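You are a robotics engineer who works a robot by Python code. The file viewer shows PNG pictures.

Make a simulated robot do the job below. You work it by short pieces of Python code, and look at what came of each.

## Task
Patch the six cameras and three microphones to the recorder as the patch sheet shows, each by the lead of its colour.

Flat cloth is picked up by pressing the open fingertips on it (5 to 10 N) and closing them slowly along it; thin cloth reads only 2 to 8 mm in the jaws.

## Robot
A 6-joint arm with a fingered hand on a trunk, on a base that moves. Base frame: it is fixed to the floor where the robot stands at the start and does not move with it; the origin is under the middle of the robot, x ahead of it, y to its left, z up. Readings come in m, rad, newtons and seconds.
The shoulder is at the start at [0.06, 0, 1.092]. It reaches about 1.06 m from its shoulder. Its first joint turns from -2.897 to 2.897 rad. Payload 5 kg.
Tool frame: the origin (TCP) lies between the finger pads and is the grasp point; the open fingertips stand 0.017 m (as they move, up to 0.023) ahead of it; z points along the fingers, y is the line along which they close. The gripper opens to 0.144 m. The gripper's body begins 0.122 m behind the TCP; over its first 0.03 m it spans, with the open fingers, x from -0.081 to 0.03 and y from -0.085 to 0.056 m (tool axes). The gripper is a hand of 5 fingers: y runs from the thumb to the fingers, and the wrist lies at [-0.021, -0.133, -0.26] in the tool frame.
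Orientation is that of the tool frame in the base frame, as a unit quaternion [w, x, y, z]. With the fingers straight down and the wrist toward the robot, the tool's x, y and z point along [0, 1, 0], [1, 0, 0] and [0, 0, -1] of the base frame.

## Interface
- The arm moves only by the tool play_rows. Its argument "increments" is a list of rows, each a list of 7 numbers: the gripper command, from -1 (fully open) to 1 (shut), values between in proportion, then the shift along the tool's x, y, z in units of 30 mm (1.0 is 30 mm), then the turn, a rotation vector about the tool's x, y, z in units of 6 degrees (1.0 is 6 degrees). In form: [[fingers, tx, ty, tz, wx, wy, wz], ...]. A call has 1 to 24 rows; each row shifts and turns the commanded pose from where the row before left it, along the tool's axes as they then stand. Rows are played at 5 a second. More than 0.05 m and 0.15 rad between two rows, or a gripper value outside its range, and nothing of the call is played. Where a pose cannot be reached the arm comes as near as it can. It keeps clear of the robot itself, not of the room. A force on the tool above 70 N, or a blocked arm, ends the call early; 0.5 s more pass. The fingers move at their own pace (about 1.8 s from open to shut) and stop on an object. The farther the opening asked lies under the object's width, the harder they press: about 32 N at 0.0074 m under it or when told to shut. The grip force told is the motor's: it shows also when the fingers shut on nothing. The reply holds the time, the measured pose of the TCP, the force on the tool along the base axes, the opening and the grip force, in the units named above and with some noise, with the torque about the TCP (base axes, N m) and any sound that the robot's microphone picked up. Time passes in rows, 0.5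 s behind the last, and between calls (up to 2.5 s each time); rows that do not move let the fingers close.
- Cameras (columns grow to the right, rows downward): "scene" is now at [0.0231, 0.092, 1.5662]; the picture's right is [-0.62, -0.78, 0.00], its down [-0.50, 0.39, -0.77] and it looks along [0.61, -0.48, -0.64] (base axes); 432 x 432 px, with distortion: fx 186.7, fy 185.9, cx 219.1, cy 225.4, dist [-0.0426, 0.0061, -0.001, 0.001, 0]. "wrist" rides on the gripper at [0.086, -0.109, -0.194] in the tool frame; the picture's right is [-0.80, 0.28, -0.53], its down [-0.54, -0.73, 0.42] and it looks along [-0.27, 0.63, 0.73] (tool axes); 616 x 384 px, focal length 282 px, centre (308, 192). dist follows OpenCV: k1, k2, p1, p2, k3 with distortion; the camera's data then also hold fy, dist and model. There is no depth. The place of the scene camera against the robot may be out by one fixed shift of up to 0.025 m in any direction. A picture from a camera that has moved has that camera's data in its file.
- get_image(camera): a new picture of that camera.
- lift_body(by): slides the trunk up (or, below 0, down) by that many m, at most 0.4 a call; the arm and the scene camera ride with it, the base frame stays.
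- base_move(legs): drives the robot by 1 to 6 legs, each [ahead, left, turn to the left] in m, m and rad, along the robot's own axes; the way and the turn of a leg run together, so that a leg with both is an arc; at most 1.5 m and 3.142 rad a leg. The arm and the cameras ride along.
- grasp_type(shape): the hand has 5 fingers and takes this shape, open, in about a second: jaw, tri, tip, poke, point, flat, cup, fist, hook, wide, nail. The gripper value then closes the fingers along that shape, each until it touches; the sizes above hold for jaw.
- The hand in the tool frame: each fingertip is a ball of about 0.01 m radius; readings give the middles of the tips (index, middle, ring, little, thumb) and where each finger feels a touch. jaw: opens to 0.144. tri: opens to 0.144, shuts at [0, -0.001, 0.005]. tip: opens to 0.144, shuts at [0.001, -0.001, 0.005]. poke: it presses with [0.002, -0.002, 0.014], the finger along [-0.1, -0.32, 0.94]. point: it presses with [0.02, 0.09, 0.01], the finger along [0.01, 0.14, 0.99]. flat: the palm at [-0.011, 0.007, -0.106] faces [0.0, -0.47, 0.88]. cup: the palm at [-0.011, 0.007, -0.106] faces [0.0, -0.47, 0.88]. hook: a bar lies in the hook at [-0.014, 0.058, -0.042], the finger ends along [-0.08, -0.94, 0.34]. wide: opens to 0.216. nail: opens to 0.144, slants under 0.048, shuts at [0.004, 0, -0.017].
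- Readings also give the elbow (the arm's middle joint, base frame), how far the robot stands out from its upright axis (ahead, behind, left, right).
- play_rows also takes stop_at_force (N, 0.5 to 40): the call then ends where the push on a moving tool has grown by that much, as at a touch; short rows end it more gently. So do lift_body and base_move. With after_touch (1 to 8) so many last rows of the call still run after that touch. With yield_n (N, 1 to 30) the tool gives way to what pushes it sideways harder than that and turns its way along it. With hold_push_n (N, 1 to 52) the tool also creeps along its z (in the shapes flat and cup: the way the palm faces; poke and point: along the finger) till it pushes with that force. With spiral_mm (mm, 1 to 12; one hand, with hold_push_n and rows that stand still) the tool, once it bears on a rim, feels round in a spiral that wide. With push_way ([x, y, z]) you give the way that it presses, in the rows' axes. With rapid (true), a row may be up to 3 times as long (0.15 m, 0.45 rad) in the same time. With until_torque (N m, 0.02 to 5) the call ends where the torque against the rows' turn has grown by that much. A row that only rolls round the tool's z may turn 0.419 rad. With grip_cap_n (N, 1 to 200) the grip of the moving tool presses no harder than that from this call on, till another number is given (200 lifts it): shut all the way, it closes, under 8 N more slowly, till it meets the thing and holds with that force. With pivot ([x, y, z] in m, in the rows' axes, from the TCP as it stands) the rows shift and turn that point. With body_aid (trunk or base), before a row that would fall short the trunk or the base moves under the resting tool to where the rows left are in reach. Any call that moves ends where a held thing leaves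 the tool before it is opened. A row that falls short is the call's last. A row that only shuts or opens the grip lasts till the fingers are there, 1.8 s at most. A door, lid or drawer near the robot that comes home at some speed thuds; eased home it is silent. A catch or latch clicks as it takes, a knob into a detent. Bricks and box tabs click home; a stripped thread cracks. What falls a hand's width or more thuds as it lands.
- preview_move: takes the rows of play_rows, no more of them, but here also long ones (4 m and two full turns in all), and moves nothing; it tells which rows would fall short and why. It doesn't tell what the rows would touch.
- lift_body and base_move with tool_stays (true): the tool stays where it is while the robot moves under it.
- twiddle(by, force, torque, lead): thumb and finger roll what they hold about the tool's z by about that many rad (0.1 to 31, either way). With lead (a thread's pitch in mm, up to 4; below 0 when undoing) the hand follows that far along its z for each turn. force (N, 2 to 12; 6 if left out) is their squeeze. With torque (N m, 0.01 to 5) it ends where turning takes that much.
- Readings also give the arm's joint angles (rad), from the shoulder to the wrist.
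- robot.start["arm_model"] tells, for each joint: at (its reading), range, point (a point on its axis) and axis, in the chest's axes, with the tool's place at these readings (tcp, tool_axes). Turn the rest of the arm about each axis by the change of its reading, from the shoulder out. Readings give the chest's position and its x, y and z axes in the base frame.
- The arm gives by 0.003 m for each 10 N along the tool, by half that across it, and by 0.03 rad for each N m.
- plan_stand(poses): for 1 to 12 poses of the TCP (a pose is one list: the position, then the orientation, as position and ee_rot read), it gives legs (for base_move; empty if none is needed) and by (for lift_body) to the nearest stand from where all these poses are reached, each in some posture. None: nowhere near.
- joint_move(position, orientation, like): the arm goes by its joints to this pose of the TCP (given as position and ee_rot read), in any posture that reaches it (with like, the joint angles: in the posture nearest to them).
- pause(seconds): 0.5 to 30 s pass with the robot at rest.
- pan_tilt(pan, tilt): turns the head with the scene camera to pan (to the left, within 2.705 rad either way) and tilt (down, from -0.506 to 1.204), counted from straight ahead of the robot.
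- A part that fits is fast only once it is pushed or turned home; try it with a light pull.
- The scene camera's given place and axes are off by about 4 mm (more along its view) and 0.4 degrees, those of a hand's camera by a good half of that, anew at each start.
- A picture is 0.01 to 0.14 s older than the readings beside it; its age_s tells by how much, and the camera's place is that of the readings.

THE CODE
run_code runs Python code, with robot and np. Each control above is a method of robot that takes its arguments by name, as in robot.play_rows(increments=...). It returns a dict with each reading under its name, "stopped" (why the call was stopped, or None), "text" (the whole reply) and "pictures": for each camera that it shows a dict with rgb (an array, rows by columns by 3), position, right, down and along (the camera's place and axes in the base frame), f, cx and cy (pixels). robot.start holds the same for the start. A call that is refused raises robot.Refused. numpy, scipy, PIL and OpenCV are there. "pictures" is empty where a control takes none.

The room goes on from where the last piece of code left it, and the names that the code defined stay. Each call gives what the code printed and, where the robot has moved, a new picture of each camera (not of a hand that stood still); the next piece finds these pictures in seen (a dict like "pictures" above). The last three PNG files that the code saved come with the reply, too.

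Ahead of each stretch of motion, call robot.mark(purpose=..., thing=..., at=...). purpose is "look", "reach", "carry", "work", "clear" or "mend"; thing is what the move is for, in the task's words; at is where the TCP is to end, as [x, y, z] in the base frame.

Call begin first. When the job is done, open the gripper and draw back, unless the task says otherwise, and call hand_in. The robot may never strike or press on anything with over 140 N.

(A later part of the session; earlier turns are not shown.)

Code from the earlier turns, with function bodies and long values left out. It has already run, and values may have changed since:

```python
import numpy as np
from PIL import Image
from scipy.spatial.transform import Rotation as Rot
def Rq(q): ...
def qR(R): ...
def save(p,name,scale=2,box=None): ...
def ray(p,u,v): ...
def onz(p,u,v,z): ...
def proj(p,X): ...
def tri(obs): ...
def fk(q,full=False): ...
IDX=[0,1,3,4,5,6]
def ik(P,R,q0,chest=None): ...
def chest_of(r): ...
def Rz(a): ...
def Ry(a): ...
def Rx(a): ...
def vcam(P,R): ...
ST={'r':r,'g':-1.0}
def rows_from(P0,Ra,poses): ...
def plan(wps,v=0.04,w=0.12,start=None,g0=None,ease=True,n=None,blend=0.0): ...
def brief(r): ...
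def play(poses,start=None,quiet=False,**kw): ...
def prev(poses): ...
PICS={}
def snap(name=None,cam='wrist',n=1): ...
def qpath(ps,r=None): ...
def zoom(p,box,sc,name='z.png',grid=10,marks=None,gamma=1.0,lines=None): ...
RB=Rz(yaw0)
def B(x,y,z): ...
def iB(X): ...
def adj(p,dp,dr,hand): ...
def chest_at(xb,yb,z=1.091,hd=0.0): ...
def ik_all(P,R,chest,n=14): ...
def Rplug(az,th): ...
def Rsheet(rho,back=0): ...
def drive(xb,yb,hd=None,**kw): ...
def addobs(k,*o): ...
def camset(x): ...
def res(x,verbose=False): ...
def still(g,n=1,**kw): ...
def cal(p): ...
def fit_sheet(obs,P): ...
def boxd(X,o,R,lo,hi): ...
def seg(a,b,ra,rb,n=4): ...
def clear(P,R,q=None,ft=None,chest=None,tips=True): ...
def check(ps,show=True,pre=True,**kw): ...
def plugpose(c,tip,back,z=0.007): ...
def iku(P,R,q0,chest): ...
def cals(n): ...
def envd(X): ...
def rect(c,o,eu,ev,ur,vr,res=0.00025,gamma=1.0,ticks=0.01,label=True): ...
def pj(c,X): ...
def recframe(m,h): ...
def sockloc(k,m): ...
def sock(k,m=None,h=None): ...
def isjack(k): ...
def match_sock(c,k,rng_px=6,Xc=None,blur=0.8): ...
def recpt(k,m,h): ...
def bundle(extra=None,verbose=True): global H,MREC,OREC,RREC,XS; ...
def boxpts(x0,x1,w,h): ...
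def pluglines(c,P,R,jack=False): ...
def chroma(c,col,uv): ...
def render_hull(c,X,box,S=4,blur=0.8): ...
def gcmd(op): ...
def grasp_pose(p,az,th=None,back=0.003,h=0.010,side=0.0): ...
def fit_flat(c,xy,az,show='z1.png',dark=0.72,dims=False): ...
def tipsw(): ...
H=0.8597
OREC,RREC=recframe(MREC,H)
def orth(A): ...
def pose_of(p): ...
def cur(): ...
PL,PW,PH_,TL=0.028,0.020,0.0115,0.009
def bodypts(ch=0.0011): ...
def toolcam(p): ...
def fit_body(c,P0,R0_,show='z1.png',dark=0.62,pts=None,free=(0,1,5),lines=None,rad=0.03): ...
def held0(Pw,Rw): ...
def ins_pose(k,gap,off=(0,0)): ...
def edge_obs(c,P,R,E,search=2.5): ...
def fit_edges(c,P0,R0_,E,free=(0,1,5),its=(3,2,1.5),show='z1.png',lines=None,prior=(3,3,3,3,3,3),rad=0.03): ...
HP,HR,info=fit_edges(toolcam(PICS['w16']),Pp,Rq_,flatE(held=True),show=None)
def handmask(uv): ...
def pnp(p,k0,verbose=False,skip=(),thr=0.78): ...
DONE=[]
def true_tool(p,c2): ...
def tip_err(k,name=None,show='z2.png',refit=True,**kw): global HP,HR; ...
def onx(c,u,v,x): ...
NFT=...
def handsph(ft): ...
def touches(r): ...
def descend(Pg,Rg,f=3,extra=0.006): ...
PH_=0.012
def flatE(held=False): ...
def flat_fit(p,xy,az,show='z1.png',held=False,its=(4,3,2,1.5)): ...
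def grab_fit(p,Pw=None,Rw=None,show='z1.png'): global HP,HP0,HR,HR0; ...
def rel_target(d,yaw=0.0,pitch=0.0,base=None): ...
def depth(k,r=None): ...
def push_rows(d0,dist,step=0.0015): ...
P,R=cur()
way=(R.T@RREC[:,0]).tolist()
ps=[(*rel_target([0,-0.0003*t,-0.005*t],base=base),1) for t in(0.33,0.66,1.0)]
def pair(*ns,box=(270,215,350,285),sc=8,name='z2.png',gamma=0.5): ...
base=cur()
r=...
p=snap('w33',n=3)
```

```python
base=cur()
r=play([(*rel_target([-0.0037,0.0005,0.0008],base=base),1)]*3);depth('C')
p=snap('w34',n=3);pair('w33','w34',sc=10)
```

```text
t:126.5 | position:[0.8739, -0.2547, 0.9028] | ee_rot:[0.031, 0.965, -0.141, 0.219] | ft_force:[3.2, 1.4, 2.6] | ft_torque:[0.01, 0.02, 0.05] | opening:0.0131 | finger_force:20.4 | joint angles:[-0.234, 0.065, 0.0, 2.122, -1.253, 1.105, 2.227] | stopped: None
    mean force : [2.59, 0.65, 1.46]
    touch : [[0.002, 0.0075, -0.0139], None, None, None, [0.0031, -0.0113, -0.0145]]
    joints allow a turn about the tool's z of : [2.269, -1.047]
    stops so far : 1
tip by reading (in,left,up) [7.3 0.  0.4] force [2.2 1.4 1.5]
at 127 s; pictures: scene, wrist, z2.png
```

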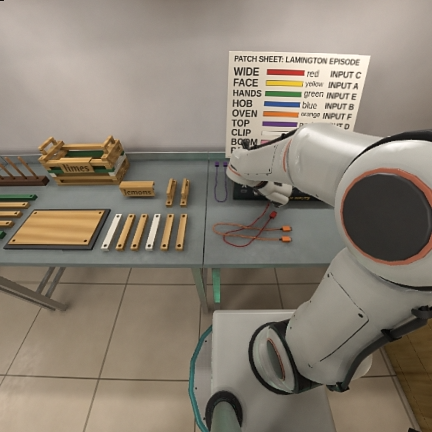

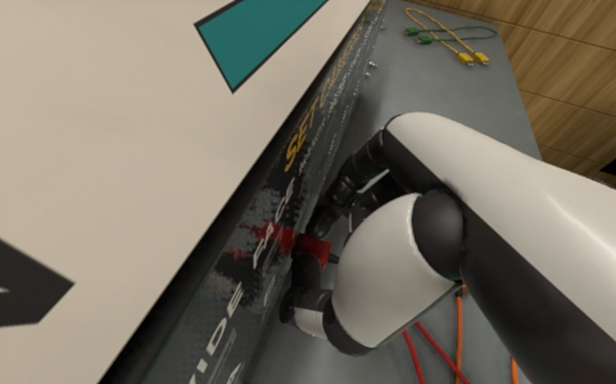

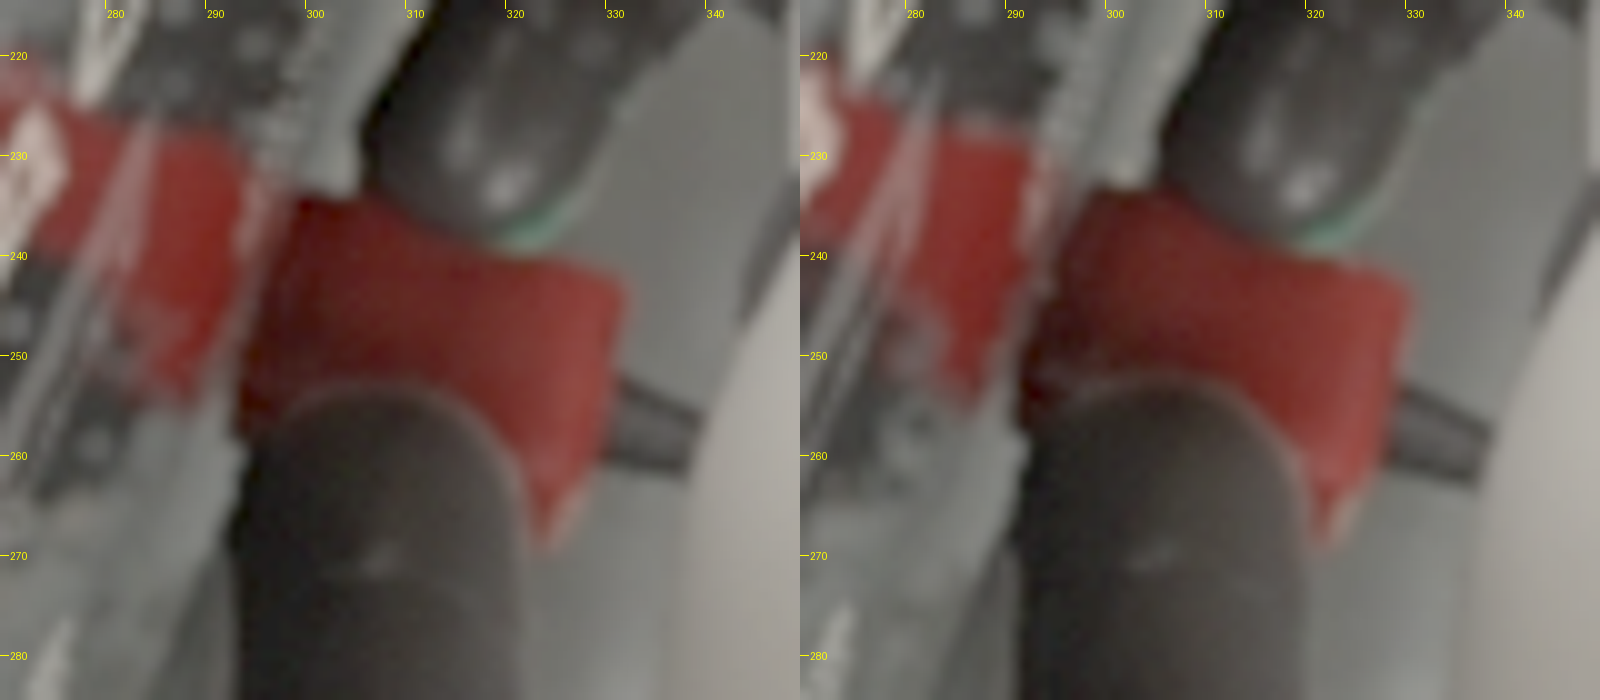

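```python
DONE.append('C');LOG={'C':depth('C')[0]}
OP=gcmd(0.0215)
def release_path(k):
    P,R=cur();a=RREC[:,0]
    return [(P,R,OP),(P,R,OP),(P-a*0.003+[0,0,0.006],R,OP),(P-a*0.010+[0,0,0.018],R,OP)]
TH=np.radians(25)
Pg,Rg=grasp_pose((0.765,-0.016),np.radians(-90),back=0.004,h=0.0125)
rel=release_path('C');Pa,Ra=rel[-1][:2]
ps=plan([(Pa-RREC[:,0]*0.04+[0,0,0.02],Rz(-0.2)@Ra,OP),(Pg+[0,0,0.045],Rg,gcmd(0.03))],start=(Pa,Ra),g0=OP,v=0.025,w=0.12,blend=1)
robot.mark(purpose="clear",thing="the red plug in C",at=list(Pa))
if check(rel+ps,ft=NFT):
    play(rel,quiet=True);robot.mark(purpose="reach",thing="the orange lead's first plug",at=list(Pg))
    play(plan([(Pa-RREC[:,0]*0.04+[0,0,0.02],Rz(-0.2)@Ra,OP),(Pg+[0,0,0.045],Rg,gcmd(0.03))],v=0.025,w=0.12,blend=1));snap();p=snap('w35',n=3)
    pr,azr=flat_fit(p,(0.765,-0.016),np.radians(-90),held=True);zoom(p,(0,0,616,384),3,'w.png',gamma=0.7,grid=20)
```

```text
tip by reading (in,left,up) [7.3 0.  0.4] force [2.2 1.4 1.5]
19 rows; ikerr 0.0 max dq 0.12 end q [-0.12  0.35  1.75 -1.04  2.18  2.69] {'bench': (0.047, 18), 'rec': (0.006, 1), 'sheet': (-0.003, 18)}
t:132.1 | position:[0.728, -0.243, 0.9017] | ee_rot:[-0.173, -0.578, 0.786, -0.131] | ft_force:[-0.5, -0.5, -0.4] | ft_torque:[-0.01, -0.02, 0.02] | opening:0.0291 | finger_force:0.1 | joint angles:[-0.117, 0.354, 0.0, 1.744, -1.04, 2.182, 2.69] | stopped: None
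    joints allow a turn about the tool's z of : [0.349, -3.142]
    stops so far : 1
plug [ 0.7627 -0.0159  0.8657] -82.4 {0: -0.04, 2: -0.27, 3: 0.61, 5: 0.11}
at 132 s; pictures: scene, wrist, z1.png, w.png
```

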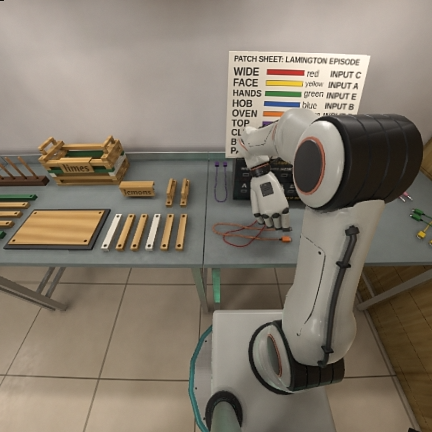

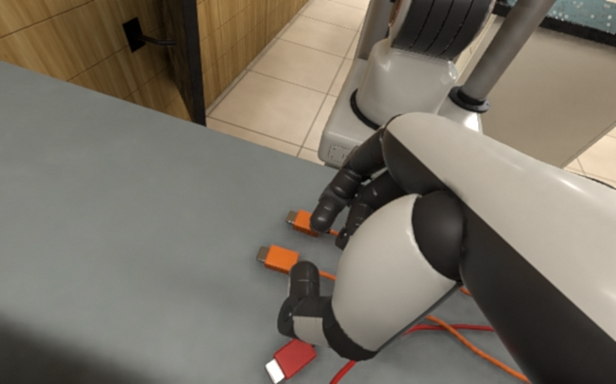

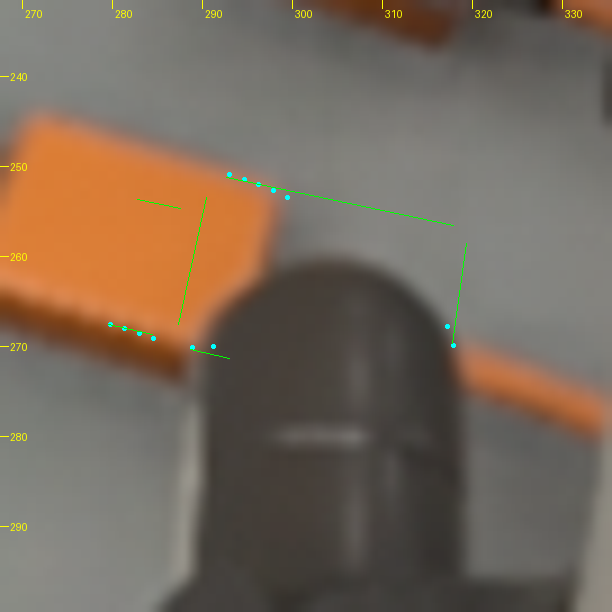

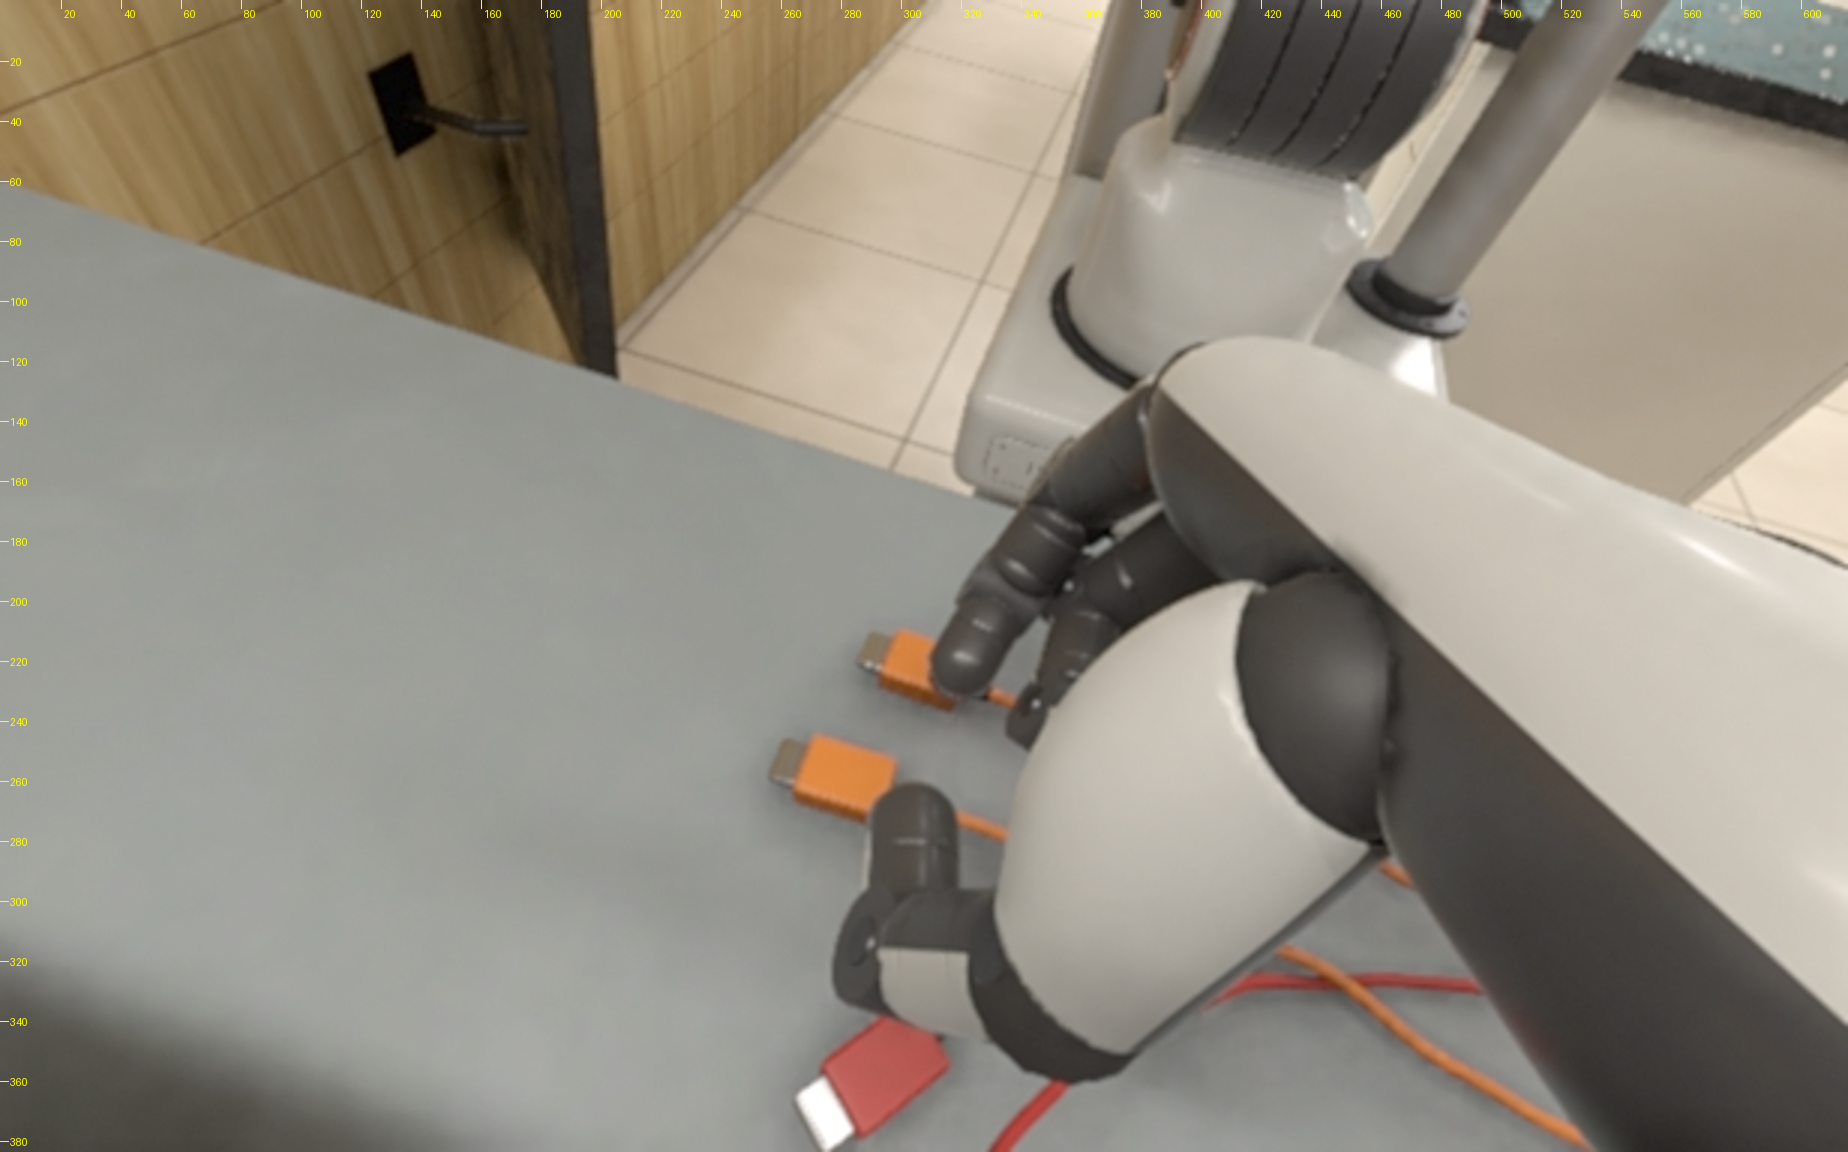

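```python
p=PICS['w35'];c=cal(p)
def at(p,u,v,h=None): return iB(onz(cal(p),u,v,H+(PH_ if h is None else h)))
pr,azr=flat_fit(p,at(p,282,257),np.radians(-90))
pr2,az2=flat_fit(p,at(p,306,221),np.radians(-90),show='z2.png',held=True)
def check(ps,show=True,pre=True,minc=0.002,ignore=('bench',),**kw):
    Q=qpath(ps);m={}
    for i,((P,R,g),q) in enumerate(zip(ps,Q)):
        for k,v in clear(P,R,q[:7],**kw).items():
            if k not in m or v<m[k][0]: m[k]=(round(v,3),i)
    dq=np.abs(np.diff(np.vstack([ST['r']['joint angles'],Q[:,:7]]),axis=0)).max()
    print(len(ps),'rows; ikerr',round(Q[:,7].max(),4),'max dq',round(dq,2),'end q',np.round(Q[-1,IDX],2),{k:v for k,v in m.items() if v[0]<0.06})
    ok=Q[:,7].max()<1e-3 and all(v[0]>=minc for k,v in m.items() if k not in ignore)
    if pre:
        t=robot.preview_move(increments=rows_from(*cur(),[ps[i] for i in np.unique(np.linspace(0,len(ps)-1,min(24,len(ps))).round().astype(int))]))['text']
        if 'every row' not in t: print(t);ok=False
    if not ok: print('NOT OK')
    return ok
for a in(-84,-80,-77,-74):
    Pg,Rg=grasp_pose(pr,np.radians(a),back=0.004,h=0.0125);q,e=ik(Pg,Rg,ST['r']['joint angles'],chest_of(ST['r']))
    print(a,np.round(q[IDX],2),{k:round(v,4) for k,v in clear(Pg,Rg,q,ft=NFT,tips=False).items() if v<0.05})
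zoom(snap('s35','scene',n=3),(200,40,380,260),6,'s.png')
```

```text
plug [ 0.7643 -0.0366  0.8657] -88.7 {0: 0.09, 1: 0.0, 2: -0.09, 3: -0.27, 4: -0.3, 5: -0.01}
plug [ 0.7173 -0.0245  0.8657] -92.5 {0: 0.05, 1: -0.07, 2: 0.24, 3: -0.42, 4: -0.27, 5: 0.12}
-84 [-0.11  0.38  1.84 -0.99  1.97  2.75] {'bench': 0.0097, 'rec': -0.007, 'sheet': -0.0121}
-80 [-0.13  0.35  1.88 -1.01  1.94  2.74] {'bench': 0.0097, 'rec': 0.0022, 'sheet': -0.0031}
-77 [-0.14  0.34  1.9  -1.02  1.91  2.72] {'bench': 0.0097, 'rec': 0.0096, 'sheet': 0.0043}
-74 [-0.15  0.32  1.93 -1.03  1.88  2.71] {'bench': 0.0097, 'rec': 0.0175, 'sheet': 0.012}
at 132 s; pictures: z1.png, z2.png, s.png
```

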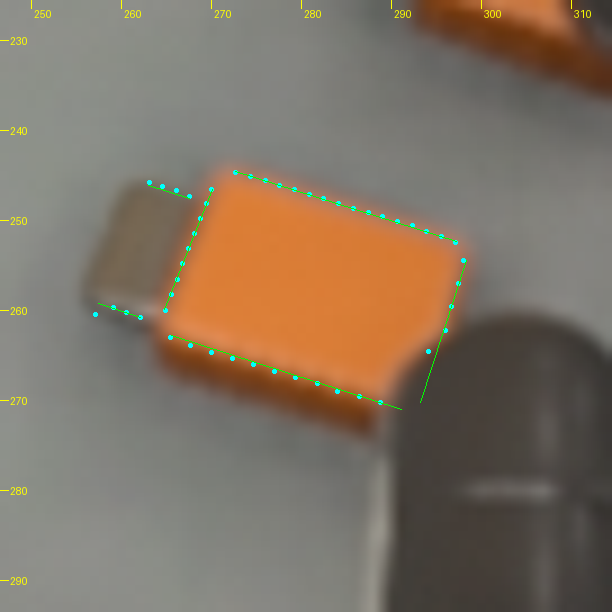

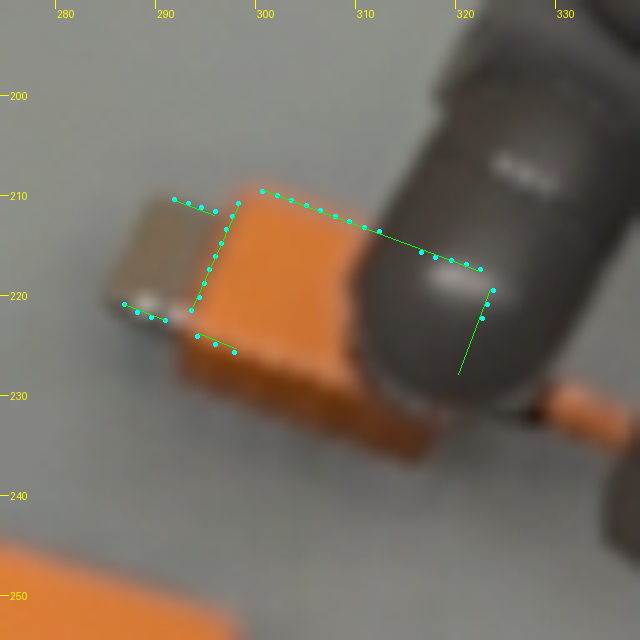

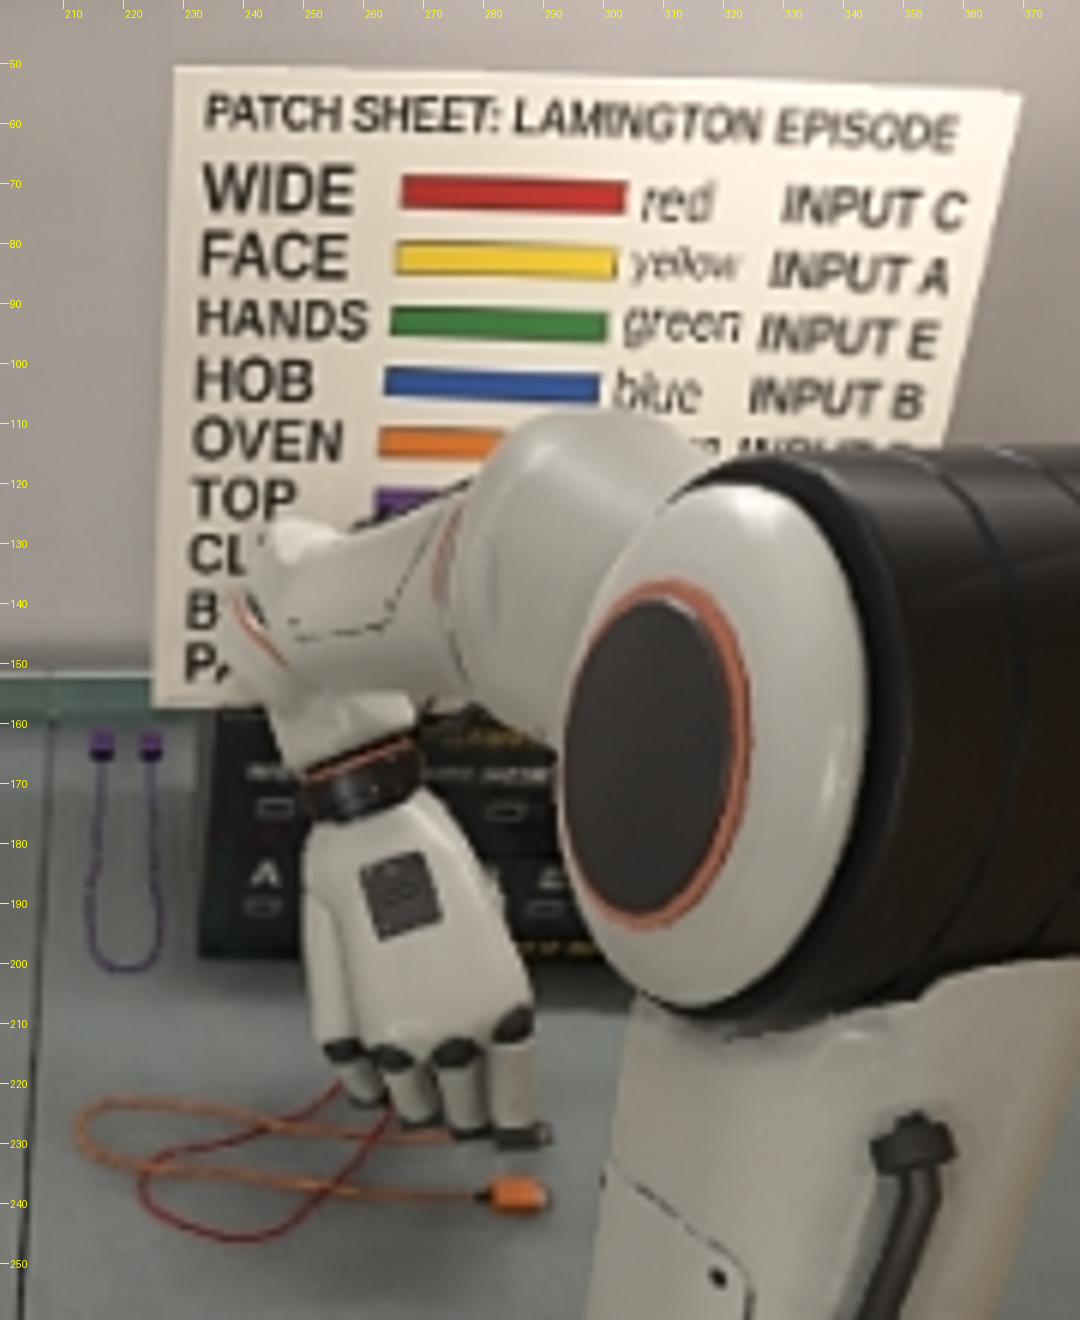

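```python
def approach(Pg,Rg,op=0.023,h=0.018,v=0.012):
    g=gcmd(op);ps=plan([(Pg+[0,0,h],Rg,g)],v=v,w=0.08);ps=[(a,b,g) for a,b,_ in ps]
    if not check(ps+[(Pg,Rg,g)],ft=NFT): return False
    play(ps,quiet=True);return True
def recentre(name,xy,az,azh,back=0.004,side=-0.001,held=True):
    p=snap();p=snap(name,n=3);pr,azr=flat_fit(p,xy,az,held=held)
    return pr,azr,grasp_pose(pr,azh if azh is not None else azr,back=back,h=0.0125,side=side)
def grip(name,cap=20):
    r=still(1.0,4,grip_cap_n=cap);touches(r);p=snap(name,n=3);grab_fit(p);return r
azh=np.radians(-76)
Pg,Rg=grasp_pose(pr,azh,back=0.004,h=0.0125,side=-0.0005)
if approach(Pg,Rg,0.024):
    pr,azr,(Pg,Rg)=recentre('w36',pr,azr,azh,side=-0.0005)
    r=descend(Pg,Rg);snap('w37',n=3);pair('w36','w37',box=(260,195,360,300),gamma=0.7)
```

```text
6 rows; ikerr 0.0 max dq 0.07 end q [-0.15  0.33  1.91 -1.02  1.9   2.72] {'bench': (0.002, 5), 'rec': (0.013, 5), 'sheet': (-0.001, 0)}
NOT OK
at 132 s; pictures: scene, wrist
```

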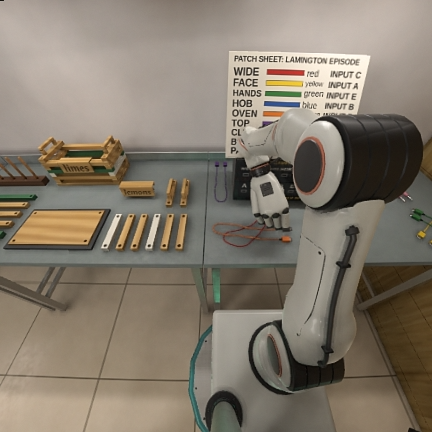

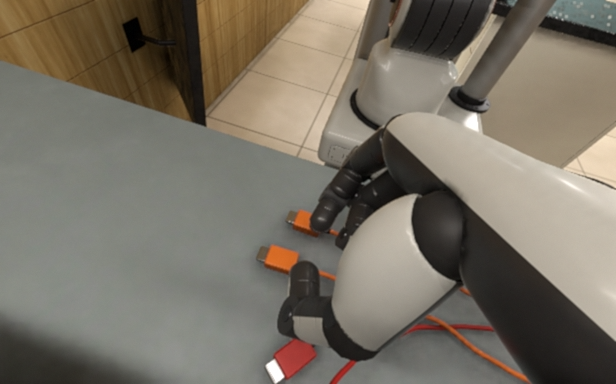

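```python
def approach(Pg,Rg,op=0.023,h=0.018,v=0.012,**kw):
    g=gcmd(op);ps=plan([(Pg+[0,0,h],Rg,g)],v=v,w=0.08);ps=[(a,b,g) for a,b,_ in ps]
    if not check(ps+[(Pg,Rg,g)],ft=NFT,**kw): return False
    play(ps,quiet=True);return True
if approach(Pg,Rg,0.024,minc=-0.002):
    pr,azr,(Pg,Rg)=recentre('w36',pr,azr,azh,side=-0.0005)
    r=descend(Pg,Rg);snap('w37',n=3);pair('w36','w37',box=(260,195,360,300),gamma=0.7)
```

```text
6 rows; ikerr 0.0 max dq 0.07 end q [-0.15  0.33  1.91 -1.02  1.9   2.72] {'bench': (0.002, 5), 'rec': (0.013, 5), 'sheet': (-0.001, 0)}
plug [ 0.7634 -0.0356  0.8657] -88.5 {0: 0.04, 1: -0.11, 2: 0.51, 3: -0.38, 4: -0.23, 5: 0.12}
t:134.9 | position:[0.7187, -0.2605, 0.862] | ee_rot:[-0.16, -0.669, 0.711, -0.147] | ft_force:[1.0, 0.0, 1.7] | ft_torque:[0.03, 0.06, 0.01] | opening:0.0237 | finger_force:0.0 | joint angles:[-0.145, 0.325, 0.0, 1.902, -1.031, 1.923, 2.705] | stopped: stopped in row 5: the force on the tool changed by as much as was asked; the commanded pose now lies on the row's line, as far along as the tool got
    touch : [[-0.0016, 0.0385, -0.0124], None, None, None, None]
    joints allow a turn about the tool's z of : [0.349, -1.92]
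    stops so far : 1
    stopped in row 5 : the force on the tool changed by as much as was asked; the commanded pose now lies on the row's line, as far along as the tool got
touch world [[0.7246, -0.039, 0.013], None, None, None, None]
tips [[ 0.742  -0.0376  0.0176]
 [ 0.787  -0.0257  0.0185]]
at 135 s; pictures: scene, wrist, z1.png, z2.png
```

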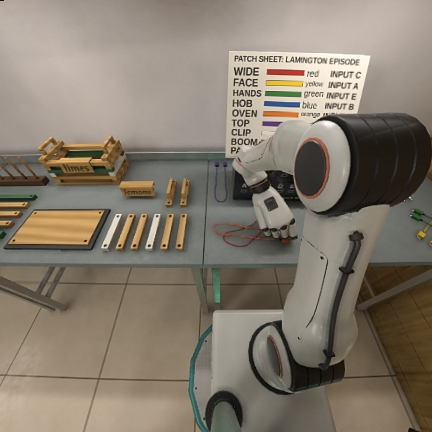

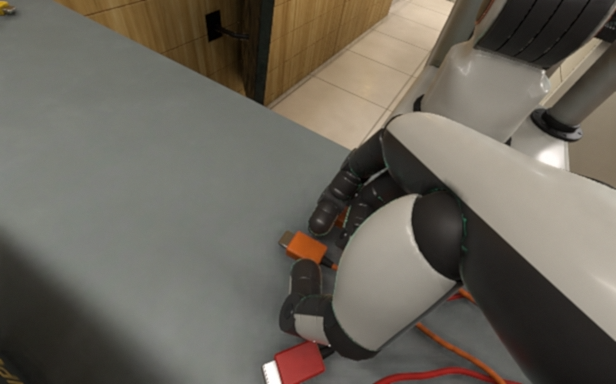

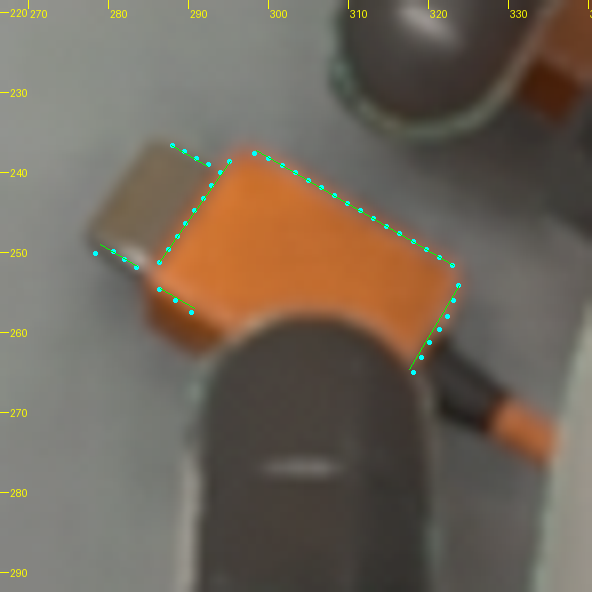

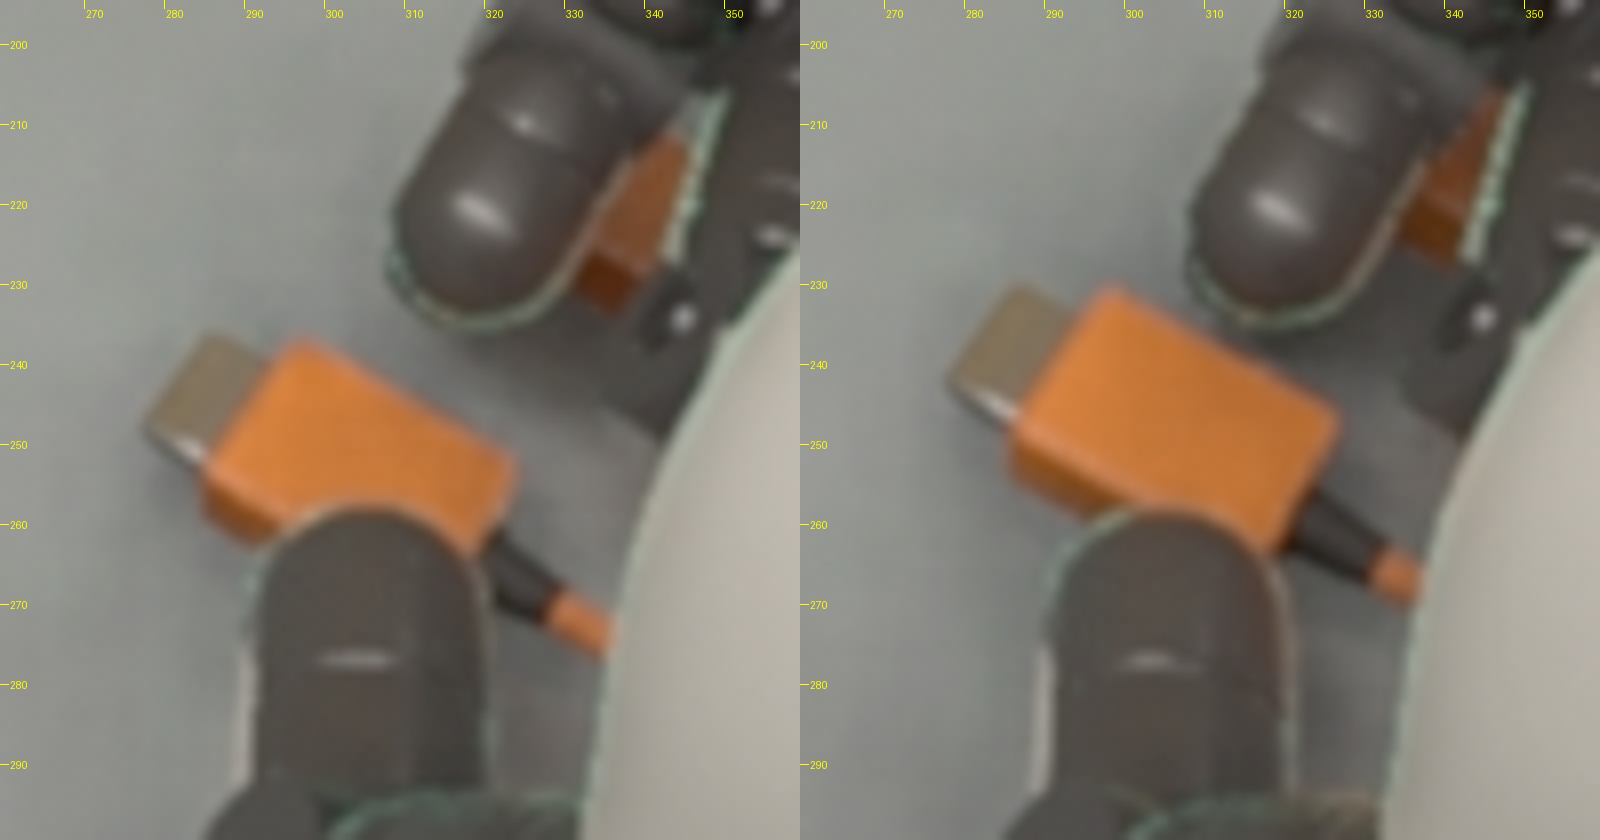

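```python
Pc,Rc=ins_pose('C',-0.008+0.0025,off=(0,0.0003))
robot.mark(purpose="mend",thing="the red plug in C, which is in the way of the finger at B",at=list(Pc))
P,R=cur();g=gcmd(0.027)
ps=plan([(P+[0,0,0.03],Rz(0.1)@R,g),(Pc-RREC[:,0]*0.035+[0,0,0.04],Rz(-0.15)@Rc,g),(Pc-RREC[:,0]*0.006+[0,0,0.02],Rc,g)],v=0.022,w=0.11,blend=1)
if check(ps,ft=NFT):
    play(ps);snap();p=snap('w38',n=3)
    c=cal(p);Pp=sock('C')-RREC[:,0]*PL/2
    P_,R_,info=fit_edges(c,Pp,RREC,flatE(True)[:4],show='z1.png',its=(4,3,2),prior=(3,3,3,3,3,1));print(np.round(RREC.T@(P_-Pp)*1000,1),np.degrees(Rot.from_matrix(RREC.T@R_).as_rotvec()),info)
```

```text
15 rows; ikerr 0.0 max dq 0.1 end q [-0.24  0.02  2.12 -1.24  1.14  2.16] {'bench': (0.017, 0), 'rec': (0.013, 14), 'sheet': (0.016, 0)}
t:138.4 | position:[0.8643, -0.2532, 0.9228] | ee_rot:[0.028, 0.966, -0.137, 0.218] | ft_force:[0.3, 0.4, -1.1] | ft_torque:[-0.01, 0.0, 0.0] | opening:0.0255 | finger_force:0.1 | joint angles:[-0.23, 0.007, 0.0, 2.131, -1.227, 1.131, 2.155] | stopped: None
    joints allow a turn about the tool's z of : [2.443, -1.047]
    stops so far : 1
[0.4 1.4 0. ] [ 0.          0.         -0.00001425] {0: -0.02, 1: 0.07, 3: 1.18}
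at 138 s; pictures: scene, wrist, z1.png
```

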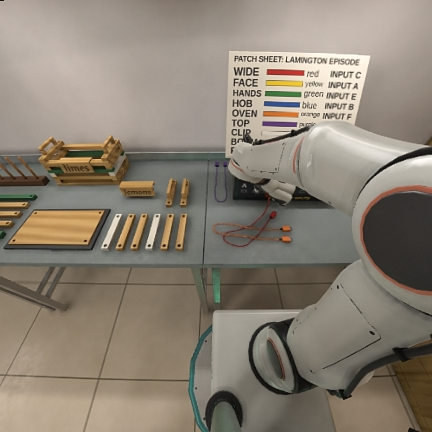

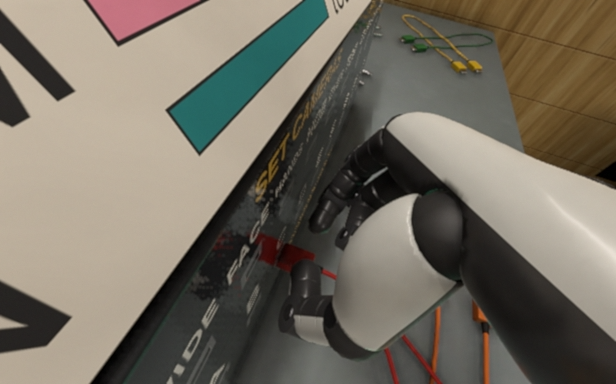

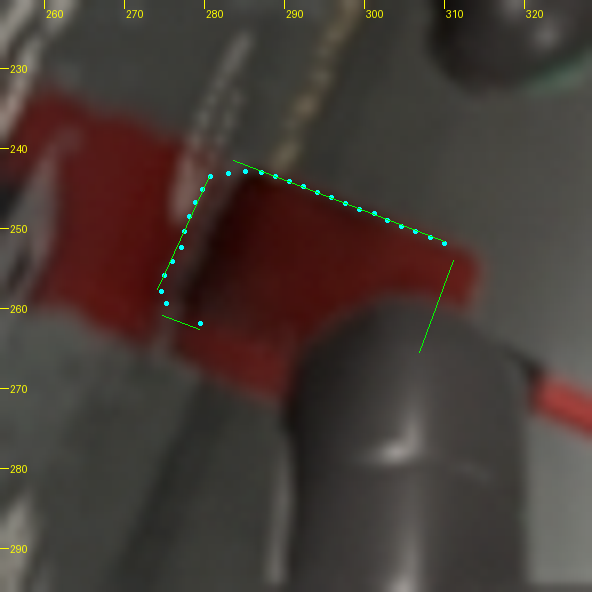

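```python
g=ST['g'];Pc2=Pc+RREC@np.array([0,0.001,-0.0008])
r=play([(Pc2+[0,0,0.012]-RREC[:,0]*0.002,Rc,g),(Pc2+[0,0,0.005],Rc,g),(Pc2,Rc,g)],stop_at_force=4);depth('C')
r=still(1.0,4,grip_cap_n=20);touches(r);depth('C')
base=cur()
r=play([(*rel_target([-0.002*i,0,0],base=base),1) for i in range(1,13)],stop_at_force=25);depth('C')
snap('w39',n=3);pair('w39',box=(250,200,360,300),gamma=0.6)
```

```text
t:139.7 | position:[0.8734, -0.2547, 0.9017] | ee_rot:[0.028, 0.966, -0.138, 0.217] | ft_force:[0.7, -0.4, -0.4] | ft_torque:[0.01, -0.01, 0.0] | opening:0.0255 | finger_force:0.0 | joint angles:[-0.23, 0.065, 0.0, 2.126, -1.248, 1.094, 2.22] | stopped: None
    joints allow a turn about the tool's z of : [2.443, -1.047]
    stops so far : 1
tip by reading (in,left,up) [ 6.8 -0.  -0.8] force [ 0.8 -0.2 -0.4]
t:142.1 | position:[0.8736, -0.2544, 0.9019] | ee_rot:[0.029, 0.966, -0.138, 0.217] | ft_force:[-1.8, -0.4, -0.5] | ft_torque:[0.02, 0.03, -0.02] | opening:0.0133 | finger_force:20.2 | joint angles:[-0.23, 0.063, 0.0, 2.126, -1.246, 1.096, 2.22] | stopped: None
    mean force : [0.02, 0.07, 0.35]
    touch : [[0.0044, 0.0084, -0.0146], None, None, None, [0.0032, -0.0117, -0.0168]]
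    joints allow a turn about the tool's z of : [2.443, -1.047]
    stops so far : 1
touch world [[0.9076, 0.0066, 0.0572], None, None, None, [0.9053, 0.0267, 0.0588]]
tip by reading (in,left,up) [ 6.9  0.3 -0.6] force [-0.   0.1  0.3]
t:144.7 | position:[0.8504, -0.2461, 0.9009] | ee_rot:[0.028, 0.966, -0.138, 0.218] | ft_force:[-0.7, 0.0, -0.1] | ft_torque:[0.01, 0.02, -0.01] | opening:0.0126 | finger_force:20.0 | joint angles:[-0.244, 0.003, 0.0, 2.196, -1.251, 1.1, 2.238] | stopped: None
    touch : [[0.0045, 0.0088, -0.0143], None, None, None, [0.003, -0.0109, -0.0163]]
    joints allow a turn about the tool's z of : [2.443, -1.047]
    heard : pop
    stops so far : 1
tip by reading (in,left,up) [-17.7   0.8  -1.6] force [-0.7 -0.2 -0.1]
at 145 s; pictures: scene, wrist, z2.png
```

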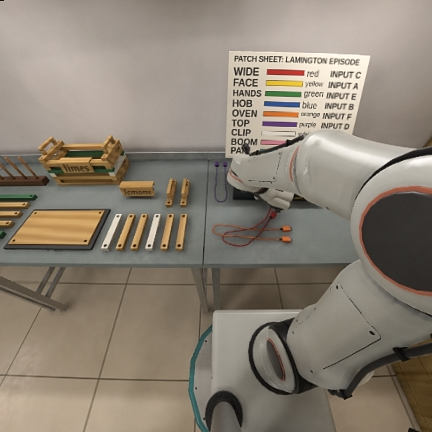

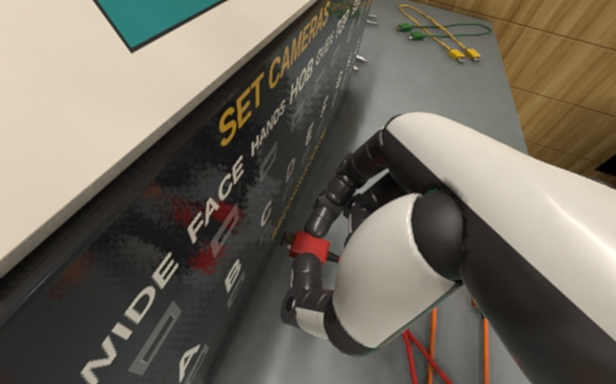

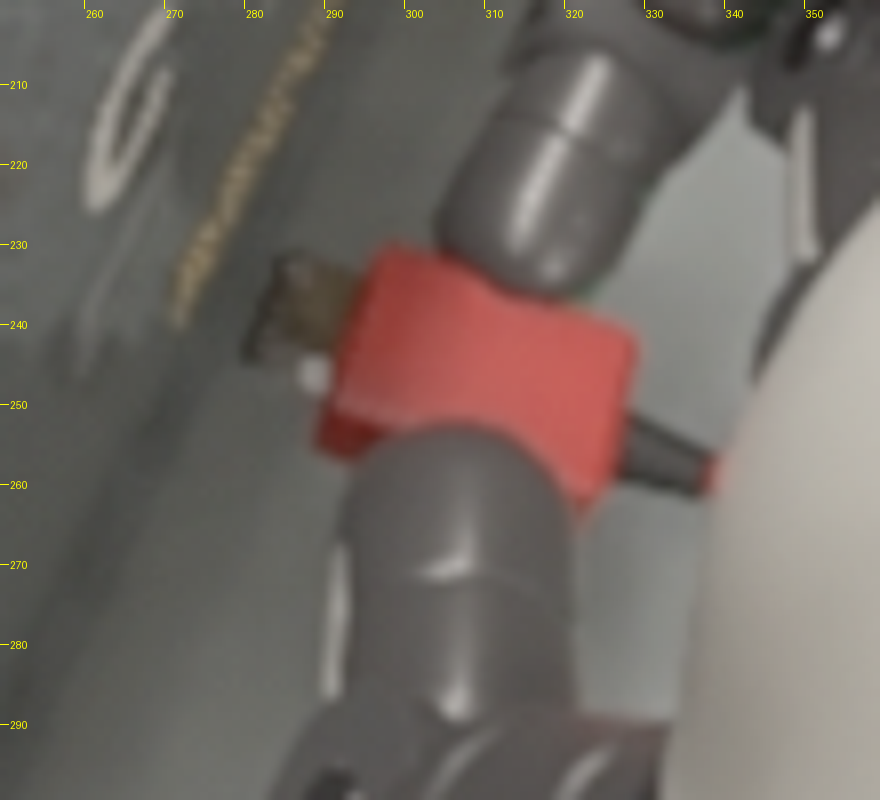

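```python
DONE.remove('C')
def lay_pose(xy,az,h=0.0):
    R=RB@Rz(az)@HR.T;return B(xy[0],xy[1],H+PH_/2+h)-R@HP,R
Pl,Rl=lay_pose((0.815,0.165),np.radians(-12))
robot.mark(purpose="carry",thing="the red plug, laid aside",at=list(Pl))
P,R=cur()
ps=plan([(B(0.835,0.08,0)+[0,0,P[2]-0.005],Rl,1),(Pl+[0,0,0.010],Rl,1)],v=0.018,w=0.08,blend=1.5)
if check(ps):
    r=play(ps)
    if not r['stopped']:
        r=descend(Pl,Rl,extra=0.004)
        snap('w40',n=2)
```

```text
11 rows; ikerr 0.0 max dq 0.07 end q [-0.66  0.16  2.12 -1.2   1.49  2.5 ] {'bench': (0.011, 10), 'rec': (0.034, 0), 'sheet': (0.049, 0)}
t:147.3 | position:[0.8282, -0.0875, 0.863] | ee_rot:[0.051, 0.95, -0.224, 0.212] | ft_force:[-0.1, -1.0, 0.3] | ft_torque:[-0.02, 0.01, 0.02] | opening:0.0126 | finger_force:20.3 | joint angles:[-0.661, 0.157, 0.0, 2.126, -1.201, 1.489, 2.51] | stopped: None
    touch : [[0.0042, 0.0094, -0.015], None, None, None, [0.0029, -0.0112, -0.0168]]
    joints allow a turn about the tool's z of : [1.222, -1.047]
    stops so far : 1
t:148.9 | position:[0.8291, -0.0893, 0.8546] | ee_rot:[0.05, 0.95, -0.225, 0.213] | ft_force:[-0.5, 0.0, 1.2] | ft_torque:[0.02, 0.01, 0.03] | opening:0.0129 | finger_force:19.8 | joint angles:[-0.653, 0.173, 0.0, 2.128, -1.196, 1.459, 2.529] | stopped: stopped in row 5: the force on the tool changed by as much as was asked; the commanded pose now lies on the row's line, as far along as the tool got
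    touch : [[0.0041, 0.0093, -0.014], None, None, None, [0.0035, -0.011, -0.0173]]
    joints allow a turn about the tool's z of : [1.222, -1.047]
    stops so far : 1
    stopped in row 5 : the force on the tool changed by as much as was asked; the commanded pose now lies on the row's line, as far along as the tool got
touch world [[0.8147, 0.1509, 0.0093], None, None, None, [0.8161, 0.1712, 0.012]]
tips [[0.8146 0.1439 0.0111]
 [0.8179 0.1791 0.0126]]
at 149 s; pictures: scene, wrist
```

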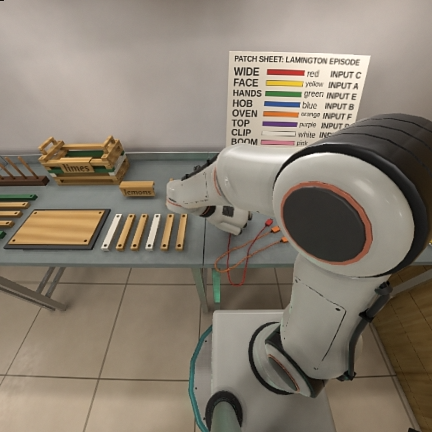

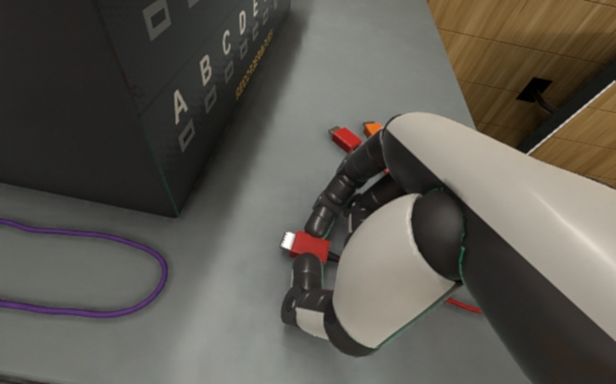

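```python
p=snap('s40','scene',n=6);zoom(p,(195,190,310,310),11,'s.png',gamma=0.8)
```

```text
at 149 s; pictures: s.png
```

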